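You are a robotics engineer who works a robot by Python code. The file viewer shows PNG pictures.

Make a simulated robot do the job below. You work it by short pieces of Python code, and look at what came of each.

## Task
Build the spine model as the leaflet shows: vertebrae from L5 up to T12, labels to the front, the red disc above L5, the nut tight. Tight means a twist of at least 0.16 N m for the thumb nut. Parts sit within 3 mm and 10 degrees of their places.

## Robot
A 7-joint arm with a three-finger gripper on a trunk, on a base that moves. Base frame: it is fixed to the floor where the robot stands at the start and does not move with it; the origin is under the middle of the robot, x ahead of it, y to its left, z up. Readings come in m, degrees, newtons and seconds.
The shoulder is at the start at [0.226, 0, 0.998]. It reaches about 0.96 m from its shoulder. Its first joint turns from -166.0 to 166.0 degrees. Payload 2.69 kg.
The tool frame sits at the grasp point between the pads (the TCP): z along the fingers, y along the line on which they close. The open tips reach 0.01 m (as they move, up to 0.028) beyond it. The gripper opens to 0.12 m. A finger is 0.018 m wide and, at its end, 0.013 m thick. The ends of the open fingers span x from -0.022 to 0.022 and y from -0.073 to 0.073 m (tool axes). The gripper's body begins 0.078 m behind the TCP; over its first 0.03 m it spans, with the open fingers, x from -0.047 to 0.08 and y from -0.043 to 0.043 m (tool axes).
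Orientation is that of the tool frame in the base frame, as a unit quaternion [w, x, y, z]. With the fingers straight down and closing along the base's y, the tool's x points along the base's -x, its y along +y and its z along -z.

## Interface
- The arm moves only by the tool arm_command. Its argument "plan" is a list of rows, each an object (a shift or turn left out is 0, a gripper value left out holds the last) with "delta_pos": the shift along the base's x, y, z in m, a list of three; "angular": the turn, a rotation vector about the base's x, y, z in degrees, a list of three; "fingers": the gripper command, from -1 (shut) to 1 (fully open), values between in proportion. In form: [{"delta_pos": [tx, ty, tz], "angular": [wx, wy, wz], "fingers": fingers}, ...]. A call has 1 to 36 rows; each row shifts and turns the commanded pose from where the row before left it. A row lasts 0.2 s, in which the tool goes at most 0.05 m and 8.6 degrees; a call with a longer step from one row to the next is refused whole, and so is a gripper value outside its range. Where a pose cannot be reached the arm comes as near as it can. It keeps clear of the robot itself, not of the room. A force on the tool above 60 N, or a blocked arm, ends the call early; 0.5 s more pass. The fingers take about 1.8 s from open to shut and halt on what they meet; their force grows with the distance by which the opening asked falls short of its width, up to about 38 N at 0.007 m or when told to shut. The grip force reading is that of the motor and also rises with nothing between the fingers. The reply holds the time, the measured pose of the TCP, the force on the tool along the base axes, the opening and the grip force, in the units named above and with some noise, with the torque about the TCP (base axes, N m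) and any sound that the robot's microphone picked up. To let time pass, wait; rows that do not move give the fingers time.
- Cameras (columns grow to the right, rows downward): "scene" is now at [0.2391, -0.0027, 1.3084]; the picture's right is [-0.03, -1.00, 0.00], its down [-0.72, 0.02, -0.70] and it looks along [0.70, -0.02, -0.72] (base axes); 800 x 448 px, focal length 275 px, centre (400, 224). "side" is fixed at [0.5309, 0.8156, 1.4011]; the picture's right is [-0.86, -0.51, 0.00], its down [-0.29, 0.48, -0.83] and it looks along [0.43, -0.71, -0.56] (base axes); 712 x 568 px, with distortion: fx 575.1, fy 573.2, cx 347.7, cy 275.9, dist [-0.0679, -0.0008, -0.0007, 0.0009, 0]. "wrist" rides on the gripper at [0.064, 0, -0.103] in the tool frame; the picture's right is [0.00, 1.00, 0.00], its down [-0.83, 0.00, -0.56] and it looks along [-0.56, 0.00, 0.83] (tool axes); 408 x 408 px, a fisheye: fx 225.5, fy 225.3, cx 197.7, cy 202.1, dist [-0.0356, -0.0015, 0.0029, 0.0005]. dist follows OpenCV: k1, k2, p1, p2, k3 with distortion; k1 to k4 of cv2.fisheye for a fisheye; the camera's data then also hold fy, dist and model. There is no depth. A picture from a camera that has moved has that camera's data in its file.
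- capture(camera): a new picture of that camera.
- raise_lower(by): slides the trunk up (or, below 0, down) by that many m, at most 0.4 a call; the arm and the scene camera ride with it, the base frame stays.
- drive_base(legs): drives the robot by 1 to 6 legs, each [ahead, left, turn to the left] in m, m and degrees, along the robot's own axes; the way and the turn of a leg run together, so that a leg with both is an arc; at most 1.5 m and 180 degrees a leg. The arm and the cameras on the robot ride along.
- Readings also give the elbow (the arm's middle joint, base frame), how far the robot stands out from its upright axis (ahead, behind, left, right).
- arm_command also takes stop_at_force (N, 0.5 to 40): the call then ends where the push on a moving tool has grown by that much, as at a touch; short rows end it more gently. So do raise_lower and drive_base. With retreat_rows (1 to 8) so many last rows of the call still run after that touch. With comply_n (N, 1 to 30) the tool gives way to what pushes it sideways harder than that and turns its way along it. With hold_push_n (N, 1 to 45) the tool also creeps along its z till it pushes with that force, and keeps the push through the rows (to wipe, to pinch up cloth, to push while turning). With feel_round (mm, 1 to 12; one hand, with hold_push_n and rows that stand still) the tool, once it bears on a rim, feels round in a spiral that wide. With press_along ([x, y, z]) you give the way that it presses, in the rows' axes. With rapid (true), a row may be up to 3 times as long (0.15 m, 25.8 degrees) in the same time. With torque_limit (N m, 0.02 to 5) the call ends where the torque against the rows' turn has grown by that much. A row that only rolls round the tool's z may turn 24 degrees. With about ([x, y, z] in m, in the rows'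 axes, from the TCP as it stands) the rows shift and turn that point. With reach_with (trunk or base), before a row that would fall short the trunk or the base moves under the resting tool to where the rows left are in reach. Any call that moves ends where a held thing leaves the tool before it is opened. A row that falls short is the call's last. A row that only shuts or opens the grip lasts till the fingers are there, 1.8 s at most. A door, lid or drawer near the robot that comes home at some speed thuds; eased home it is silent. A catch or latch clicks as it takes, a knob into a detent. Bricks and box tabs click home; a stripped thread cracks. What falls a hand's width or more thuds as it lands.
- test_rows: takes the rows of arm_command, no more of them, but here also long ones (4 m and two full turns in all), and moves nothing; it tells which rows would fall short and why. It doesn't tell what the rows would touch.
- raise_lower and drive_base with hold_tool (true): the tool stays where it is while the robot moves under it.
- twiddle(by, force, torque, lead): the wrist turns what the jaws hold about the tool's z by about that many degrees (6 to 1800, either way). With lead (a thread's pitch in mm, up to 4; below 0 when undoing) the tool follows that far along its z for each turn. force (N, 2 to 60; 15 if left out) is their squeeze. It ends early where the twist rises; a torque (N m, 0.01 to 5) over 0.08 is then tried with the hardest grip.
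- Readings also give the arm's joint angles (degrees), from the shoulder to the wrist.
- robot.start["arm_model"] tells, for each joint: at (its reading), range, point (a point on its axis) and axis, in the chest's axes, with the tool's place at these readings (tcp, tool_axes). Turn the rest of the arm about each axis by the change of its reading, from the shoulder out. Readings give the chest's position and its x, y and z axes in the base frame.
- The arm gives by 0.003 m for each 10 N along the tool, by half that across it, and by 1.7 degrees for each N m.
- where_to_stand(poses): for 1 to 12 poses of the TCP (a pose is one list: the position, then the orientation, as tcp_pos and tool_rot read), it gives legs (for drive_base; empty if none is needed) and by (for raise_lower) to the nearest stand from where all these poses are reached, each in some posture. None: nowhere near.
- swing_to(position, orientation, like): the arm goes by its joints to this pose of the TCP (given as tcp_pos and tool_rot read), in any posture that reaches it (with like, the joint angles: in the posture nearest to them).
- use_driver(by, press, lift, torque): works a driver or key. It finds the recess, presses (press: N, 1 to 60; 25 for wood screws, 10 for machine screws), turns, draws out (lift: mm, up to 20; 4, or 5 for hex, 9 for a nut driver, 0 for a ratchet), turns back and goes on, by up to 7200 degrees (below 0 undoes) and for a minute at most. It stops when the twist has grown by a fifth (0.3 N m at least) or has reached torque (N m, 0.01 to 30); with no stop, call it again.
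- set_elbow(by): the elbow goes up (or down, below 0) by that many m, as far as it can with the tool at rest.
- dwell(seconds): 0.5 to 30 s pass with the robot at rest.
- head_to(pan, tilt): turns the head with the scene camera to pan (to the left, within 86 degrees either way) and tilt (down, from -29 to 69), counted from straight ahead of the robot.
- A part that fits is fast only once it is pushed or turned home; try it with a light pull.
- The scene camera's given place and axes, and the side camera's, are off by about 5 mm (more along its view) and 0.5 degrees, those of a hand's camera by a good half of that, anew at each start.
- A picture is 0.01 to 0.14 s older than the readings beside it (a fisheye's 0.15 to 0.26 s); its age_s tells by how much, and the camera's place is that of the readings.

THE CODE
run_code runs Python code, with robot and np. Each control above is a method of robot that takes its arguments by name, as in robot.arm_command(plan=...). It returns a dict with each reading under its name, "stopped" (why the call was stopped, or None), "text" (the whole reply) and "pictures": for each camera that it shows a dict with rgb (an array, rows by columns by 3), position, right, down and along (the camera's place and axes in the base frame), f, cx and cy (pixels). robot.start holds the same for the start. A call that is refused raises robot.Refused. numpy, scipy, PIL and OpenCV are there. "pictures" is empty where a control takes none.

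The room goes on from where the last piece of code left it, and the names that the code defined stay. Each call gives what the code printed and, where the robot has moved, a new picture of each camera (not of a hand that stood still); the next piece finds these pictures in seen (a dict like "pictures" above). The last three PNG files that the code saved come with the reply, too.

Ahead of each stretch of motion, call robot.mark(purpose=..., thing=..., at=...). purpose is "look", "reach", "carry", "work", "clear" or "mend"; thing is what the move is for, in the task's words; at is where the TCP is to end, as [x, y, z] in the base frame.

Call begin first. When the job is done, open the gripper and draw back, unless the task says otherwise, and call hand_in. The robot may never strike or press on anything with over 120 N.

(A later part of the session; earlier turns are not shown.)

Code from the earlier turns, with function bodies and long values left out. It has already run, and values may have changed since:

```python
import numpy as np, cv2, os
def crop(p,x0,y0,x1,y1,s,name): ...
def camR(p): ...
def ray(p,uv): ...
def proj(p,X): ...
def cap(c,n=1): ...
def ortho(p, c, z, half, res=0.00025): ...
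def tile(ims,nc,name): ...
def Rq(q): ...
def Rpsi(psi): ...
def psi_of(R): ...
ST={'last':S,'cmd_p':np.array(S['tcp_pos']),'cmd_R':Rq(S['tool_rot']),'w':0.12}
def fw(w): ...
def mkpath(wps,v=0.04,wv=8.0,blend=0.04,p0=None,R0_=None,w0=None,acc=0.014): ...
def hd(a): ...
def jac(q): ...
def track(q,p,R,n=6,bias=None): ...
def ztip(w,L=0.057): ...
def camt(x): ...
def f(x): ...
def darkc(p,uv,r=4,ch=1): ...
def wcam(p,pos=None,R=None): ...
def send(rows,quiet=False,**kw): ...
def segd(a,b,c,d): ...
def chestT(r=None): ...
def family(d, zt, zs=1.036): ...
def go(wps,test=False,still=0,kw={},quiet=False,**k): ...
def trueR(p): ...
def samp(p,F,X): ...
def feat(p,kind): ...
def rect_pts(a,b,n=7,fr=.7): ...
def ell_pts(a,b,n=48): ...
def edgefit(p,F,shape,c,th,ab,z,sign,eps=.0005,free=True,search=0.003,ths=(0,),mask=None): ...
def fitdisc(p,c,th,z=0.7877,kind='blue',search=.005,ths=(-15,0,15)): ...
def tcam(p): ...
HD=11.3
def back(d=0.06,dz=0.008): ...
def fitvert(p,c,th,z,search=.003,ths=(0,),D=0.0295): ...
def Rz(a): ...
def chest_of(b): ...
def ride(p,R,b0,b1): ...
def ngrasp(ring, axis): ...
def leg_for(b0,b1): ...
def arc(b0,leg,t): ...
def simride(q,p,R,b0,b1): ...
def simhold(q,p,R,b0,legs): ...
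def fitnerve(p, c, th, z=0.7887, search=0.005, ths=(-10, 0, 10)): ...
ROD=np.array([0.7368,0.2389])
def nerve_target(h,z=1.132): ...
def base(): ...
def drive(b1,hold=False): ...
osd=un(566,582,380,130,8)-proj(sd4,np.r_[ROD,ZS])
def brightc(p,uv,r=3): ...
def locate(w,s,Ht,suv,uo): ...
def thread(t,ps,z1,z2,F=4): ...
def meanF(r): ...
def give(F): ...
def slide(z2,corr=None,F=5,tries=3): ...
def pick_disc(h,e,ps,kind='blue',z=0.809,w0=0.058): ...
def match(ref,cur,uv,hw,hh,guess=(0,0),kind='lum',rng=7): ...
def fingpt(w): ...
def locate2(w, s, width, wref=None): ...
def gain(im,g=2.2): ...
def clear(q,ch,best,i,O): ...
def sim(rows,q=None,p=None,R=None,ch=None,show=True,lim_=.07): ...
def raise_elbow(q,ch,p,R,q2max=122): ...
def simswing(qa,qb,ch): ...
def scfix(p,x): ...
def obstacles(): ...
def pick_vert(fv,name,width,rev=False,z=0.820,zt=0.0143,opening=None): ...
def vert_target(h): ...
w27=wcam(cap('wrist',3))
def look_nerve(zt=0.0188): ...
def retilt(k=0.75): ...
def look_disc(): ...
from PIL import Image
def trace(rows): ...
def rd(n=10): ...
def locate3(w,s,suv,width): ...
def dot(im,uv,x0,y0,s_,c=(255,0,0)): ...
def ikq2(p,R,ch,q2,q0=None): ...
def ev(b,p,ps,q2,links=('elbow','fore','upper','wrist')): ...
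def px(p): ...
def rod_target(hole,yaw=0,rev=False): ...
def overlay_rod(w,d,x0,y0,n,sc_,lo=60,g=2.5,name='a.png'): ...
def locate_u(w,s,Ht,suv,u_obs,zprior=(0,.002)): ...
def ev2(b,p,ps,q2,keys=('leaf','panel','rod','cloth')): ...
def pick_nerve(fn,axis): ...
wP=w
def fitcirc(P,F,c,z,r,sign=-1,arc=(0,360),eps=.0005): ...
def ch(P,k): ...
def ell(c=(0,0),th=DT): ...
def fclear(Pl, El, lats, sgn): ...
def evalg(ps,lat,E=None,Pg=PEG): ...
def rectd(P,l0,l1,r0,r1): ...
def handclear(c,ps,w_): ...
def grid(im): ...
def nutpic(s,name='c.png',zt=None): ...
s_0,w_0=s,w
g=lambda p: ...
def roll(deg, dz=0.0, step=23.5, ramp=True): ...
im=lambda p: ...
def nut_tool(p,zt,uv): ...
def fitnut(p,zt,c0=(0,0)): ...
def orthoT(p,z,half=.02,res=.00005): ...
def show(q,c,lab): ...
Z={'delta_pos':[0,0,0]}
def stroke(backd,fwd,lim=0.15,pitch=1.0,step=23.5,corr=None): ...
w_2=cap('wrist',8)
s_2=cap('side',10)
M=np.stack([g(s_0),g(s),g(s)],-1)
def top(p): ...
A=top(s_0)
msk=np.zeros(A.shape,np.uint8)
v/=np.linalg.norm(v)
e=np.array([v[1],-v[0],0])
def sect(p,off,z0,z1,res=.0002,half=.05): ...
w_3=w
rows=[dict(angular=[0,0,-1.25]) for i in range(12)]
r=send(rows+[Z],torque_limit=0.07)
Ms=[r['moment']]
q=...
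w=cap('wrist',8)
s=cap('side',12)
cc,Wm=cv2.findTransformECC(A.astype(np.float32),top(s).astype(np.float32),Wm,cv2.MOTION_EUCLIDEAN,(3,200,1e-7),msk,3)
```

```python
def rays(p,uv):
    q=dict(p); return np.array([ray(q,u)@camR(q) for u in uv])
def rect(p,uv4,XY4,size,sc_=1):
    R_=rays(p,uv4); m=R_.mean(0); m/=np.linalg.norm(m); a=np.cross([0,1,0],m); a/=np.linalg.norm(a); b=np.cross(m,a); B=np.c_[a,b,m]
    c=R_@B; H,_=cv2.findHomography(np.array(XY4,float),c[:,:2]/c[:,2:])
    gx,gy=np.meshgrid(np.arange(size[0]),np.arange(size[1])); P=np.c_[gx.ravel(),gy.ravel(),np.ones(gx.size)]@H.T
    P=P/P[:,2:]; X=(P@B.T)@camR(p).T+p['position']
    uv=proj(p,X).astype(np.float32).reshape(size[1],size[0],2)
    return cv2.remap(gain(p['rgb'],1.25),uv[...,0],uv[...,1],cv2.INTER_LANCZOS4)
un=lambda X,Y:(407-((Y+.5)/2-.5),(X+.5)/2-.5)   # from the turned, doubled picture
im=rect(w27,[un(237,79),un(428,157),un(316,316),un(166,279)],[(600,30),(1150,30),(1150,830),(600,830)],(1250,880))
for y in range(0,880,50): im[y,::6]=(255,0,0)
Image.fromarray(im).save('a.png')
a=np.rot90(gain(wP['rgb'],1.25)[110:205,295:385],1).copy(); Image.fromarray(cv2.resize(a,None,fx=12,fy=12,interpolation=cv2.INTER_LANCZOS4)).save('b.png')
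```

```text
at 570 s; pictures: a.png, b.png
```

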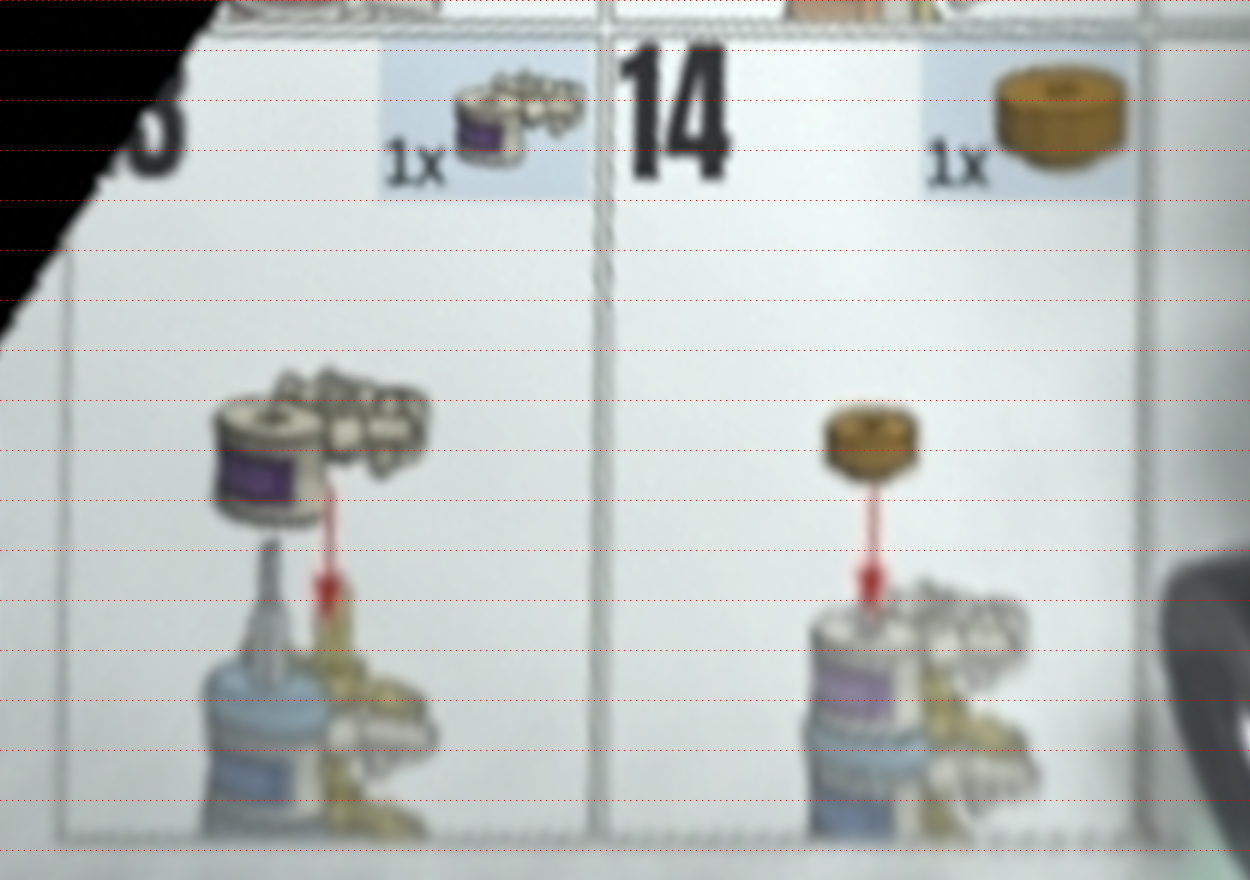

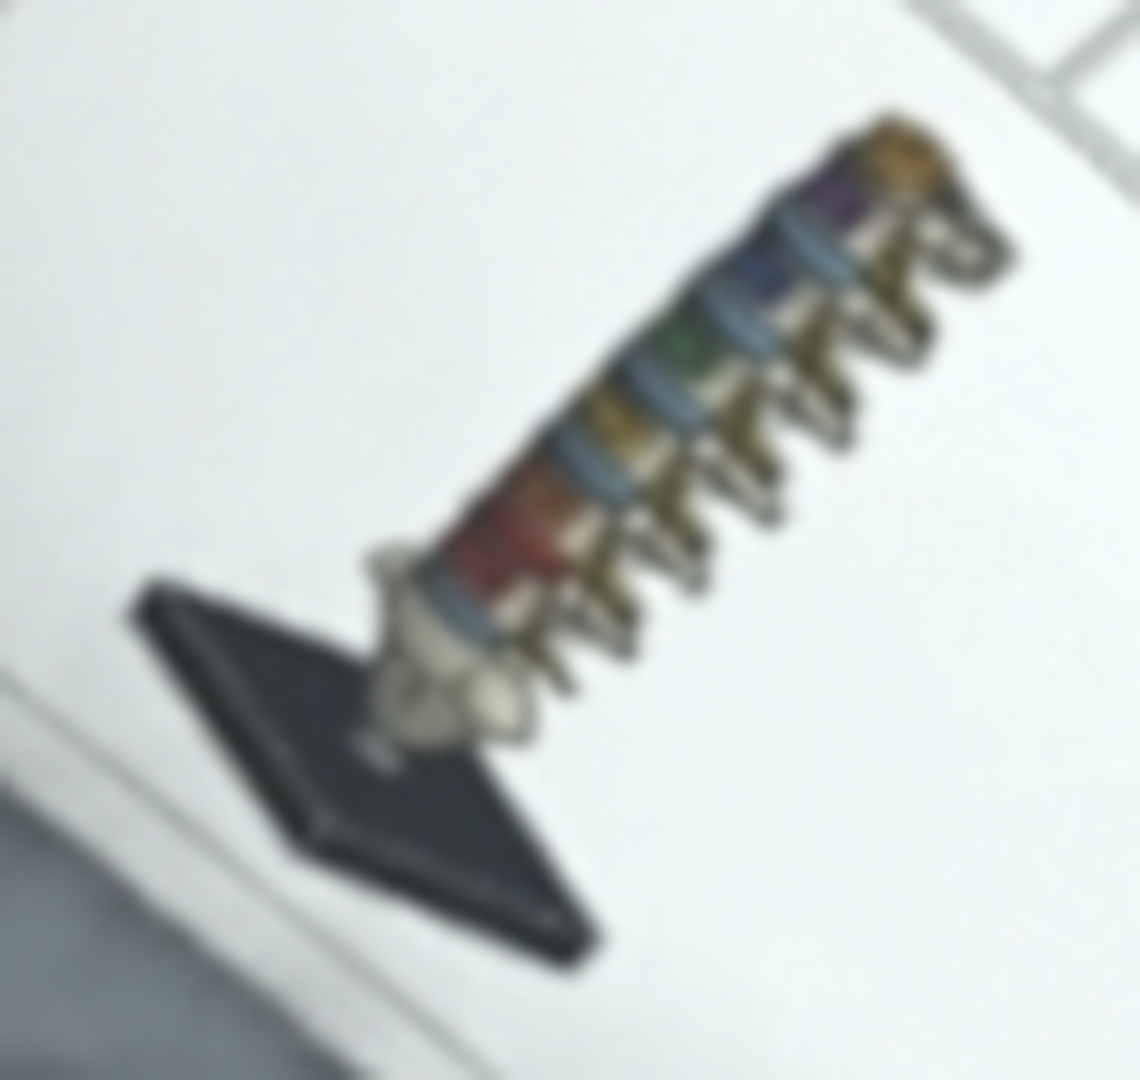

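```python
ST['cmd_R']=Rpsi(-118.25); ST['last']=q
p0=ST['cmd_p'].copy(); pe=p0-0.13*hd(HD)+[0,0,.03]
wps=[(p0+[0,0,.026],None,.06),(pe,None,.10)]
ST['w']=.045
rows=mkpath(wps,v=.03,blend=.009,acc=.009)
print(len(rows),robot.test_rows(plan=rows)['text']); sim(rows)
P_=p0+np.cumsum([x['delta_pos'] for x in rows],0); print(np.round((P_-p0)*1000,1),[round((x['fingers']+1)*60) for x in rows])
```

```text
8 every row is in reach
sim: q [-36. 124. -75.  78. -58. 109.  50.] elbow [ 0.7049 -0.1076  1.2488] lim 0 {'palm-rod': (0.068, 0), 'fing-rod': (-0.028, 0)}
[[   0.     0.     8.2]
 [  -2.4   -0.5   23.9]
 [ -25.9   -5.2   26.8]
 [ -52.6  -10.5   27.7]
 [ -79.3  -15.9   28.5]
 [-103.4  -20.7   29.2]
 [-119.5  -23.9   29.7]
 [-127.5  -25.5   30. ]] [50, 60, 68, 77, 85, 92, 97, 100]
at 570 s; pictures: scene, wrist, side
```

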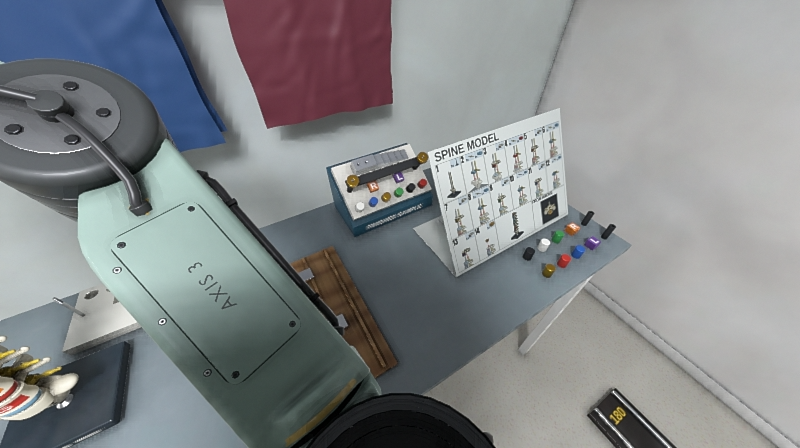

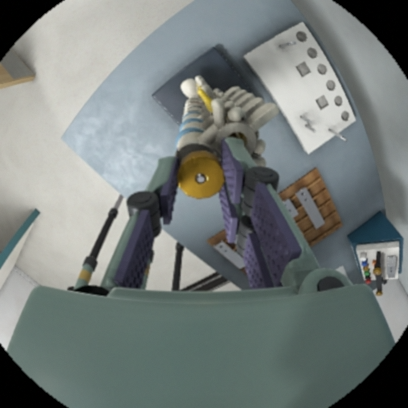

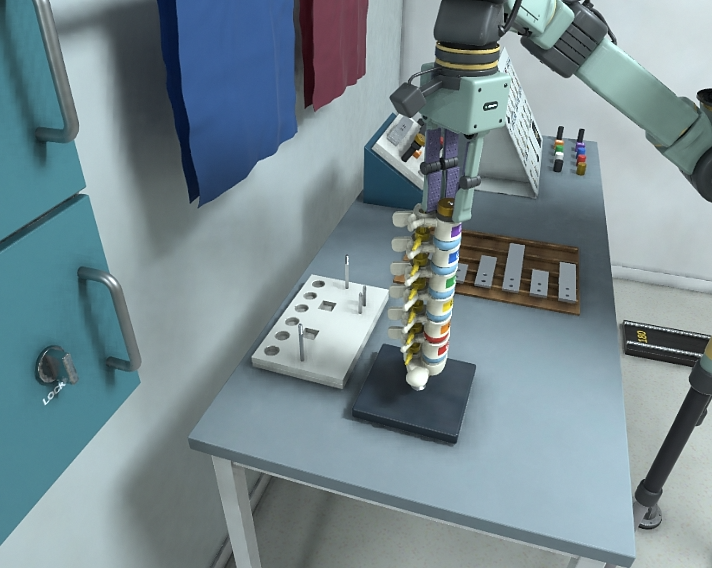

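```python
robot.mark(purpose='clear',thing='thumb nut',at=[float(x) for x in pe])
ST['w']=.038
wps=[(p0+[0,0,.027],None,.06),(pe,None,.12)]
rows=[dict(fingers=fw(.038))]+mkpath(wps,v=.028,blend=.008,acc=.006)
print(robot.test_rows(plan=rows)['text'])
r=send(rows)
s=cap('side',16); w=cap('wrist',8); sc=cap('scene',6)
crop(s,370,180,500,420,5,'a.png'); crop(s,410,185,485,240,14,'b.png'); crop(w,0,0,408,408,2.5,'c.png')
Wm=np.eye(2,3,dtype=np.float32); cc,Wm=cv2.findTransformECC(A.astype(np.float32),top(s).astype(np.float32),Wm,cv2.MOTION_EUCLIDEAN,(3,200,1e-7),msk,3)
print(cc,np.degrees(np.arctan2(Wm[1,0],Wm[0,0])),(Wm@[220,220,1]-220)*.5)
```

```text
every row is in reach
t 572.5 tcp [0.6069, 0.2149, 1.1477] psi -118.09 tilt [0.2  0.12] F [-0.2, 0.3, -0.3] M [0.02, 0.0, 0.0] w 0.12 gf 0.0 stopped None
   q [-36.7, 124.0, -74.7, 78.0, -58.2, 109.2, 49.9] elbow [0.7033, -0.105, 1.2469] base [0.2283, -0.2052, -13.2] chestz 1.0399
    ["joints allow a turn about the tool's z of: [120.0, -220.0]"]
   cmd [0.6092 0.2146 1.147 ] -118.25 read-cmd [-2.3  0.3  0.7]
0.9976490244440016 0.19490196 [-0.4315  0.2531]
at 572 s; pictures: scene, wrist, side, a.png, b.png, c.png
```

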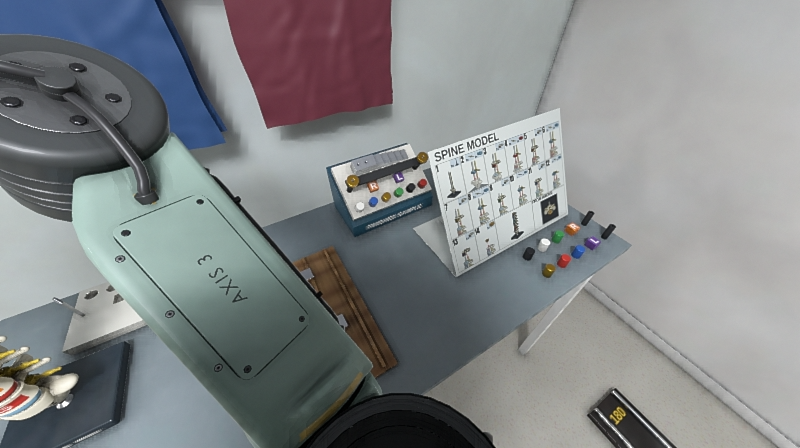

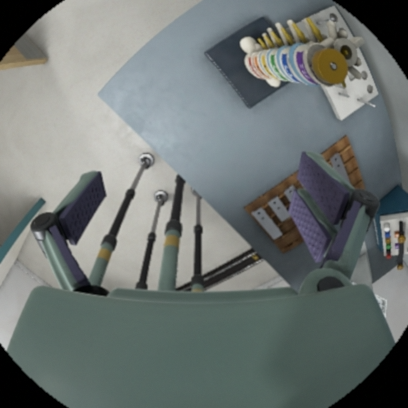

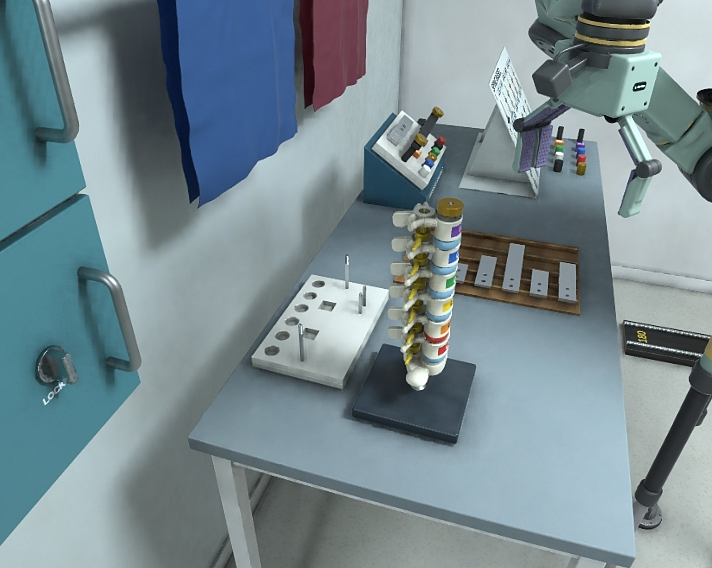

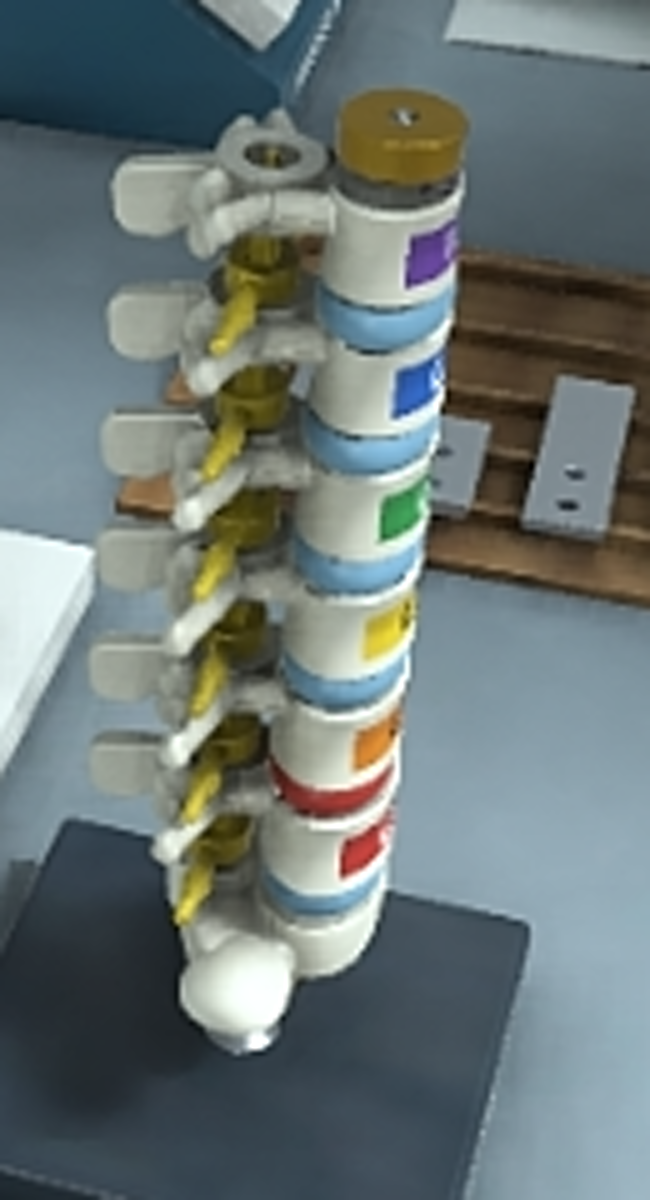

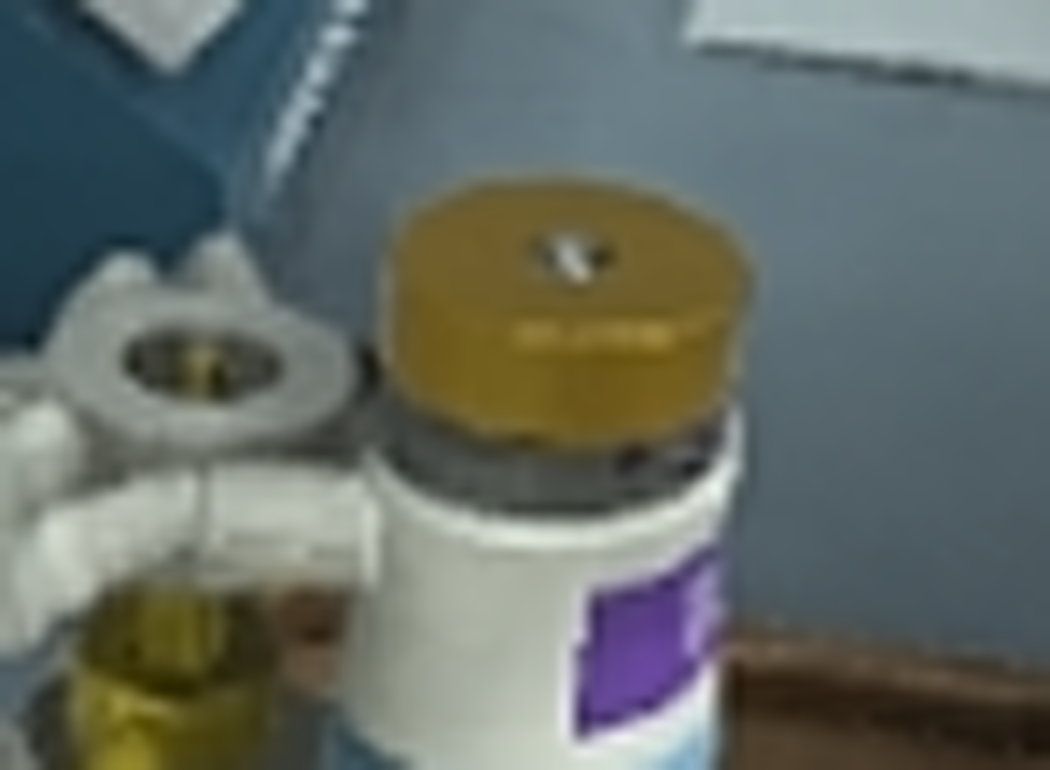

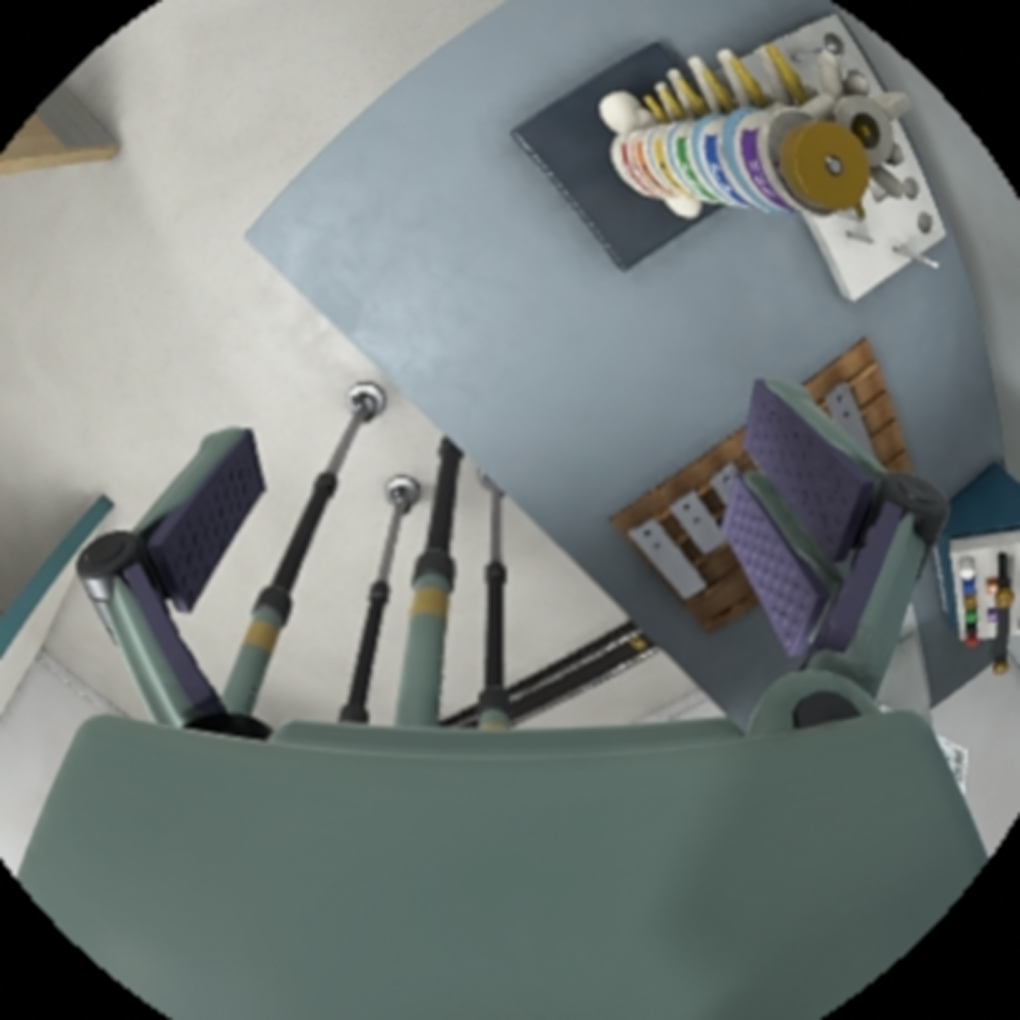

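Request:
hand_in()

```text
Handed in.
```

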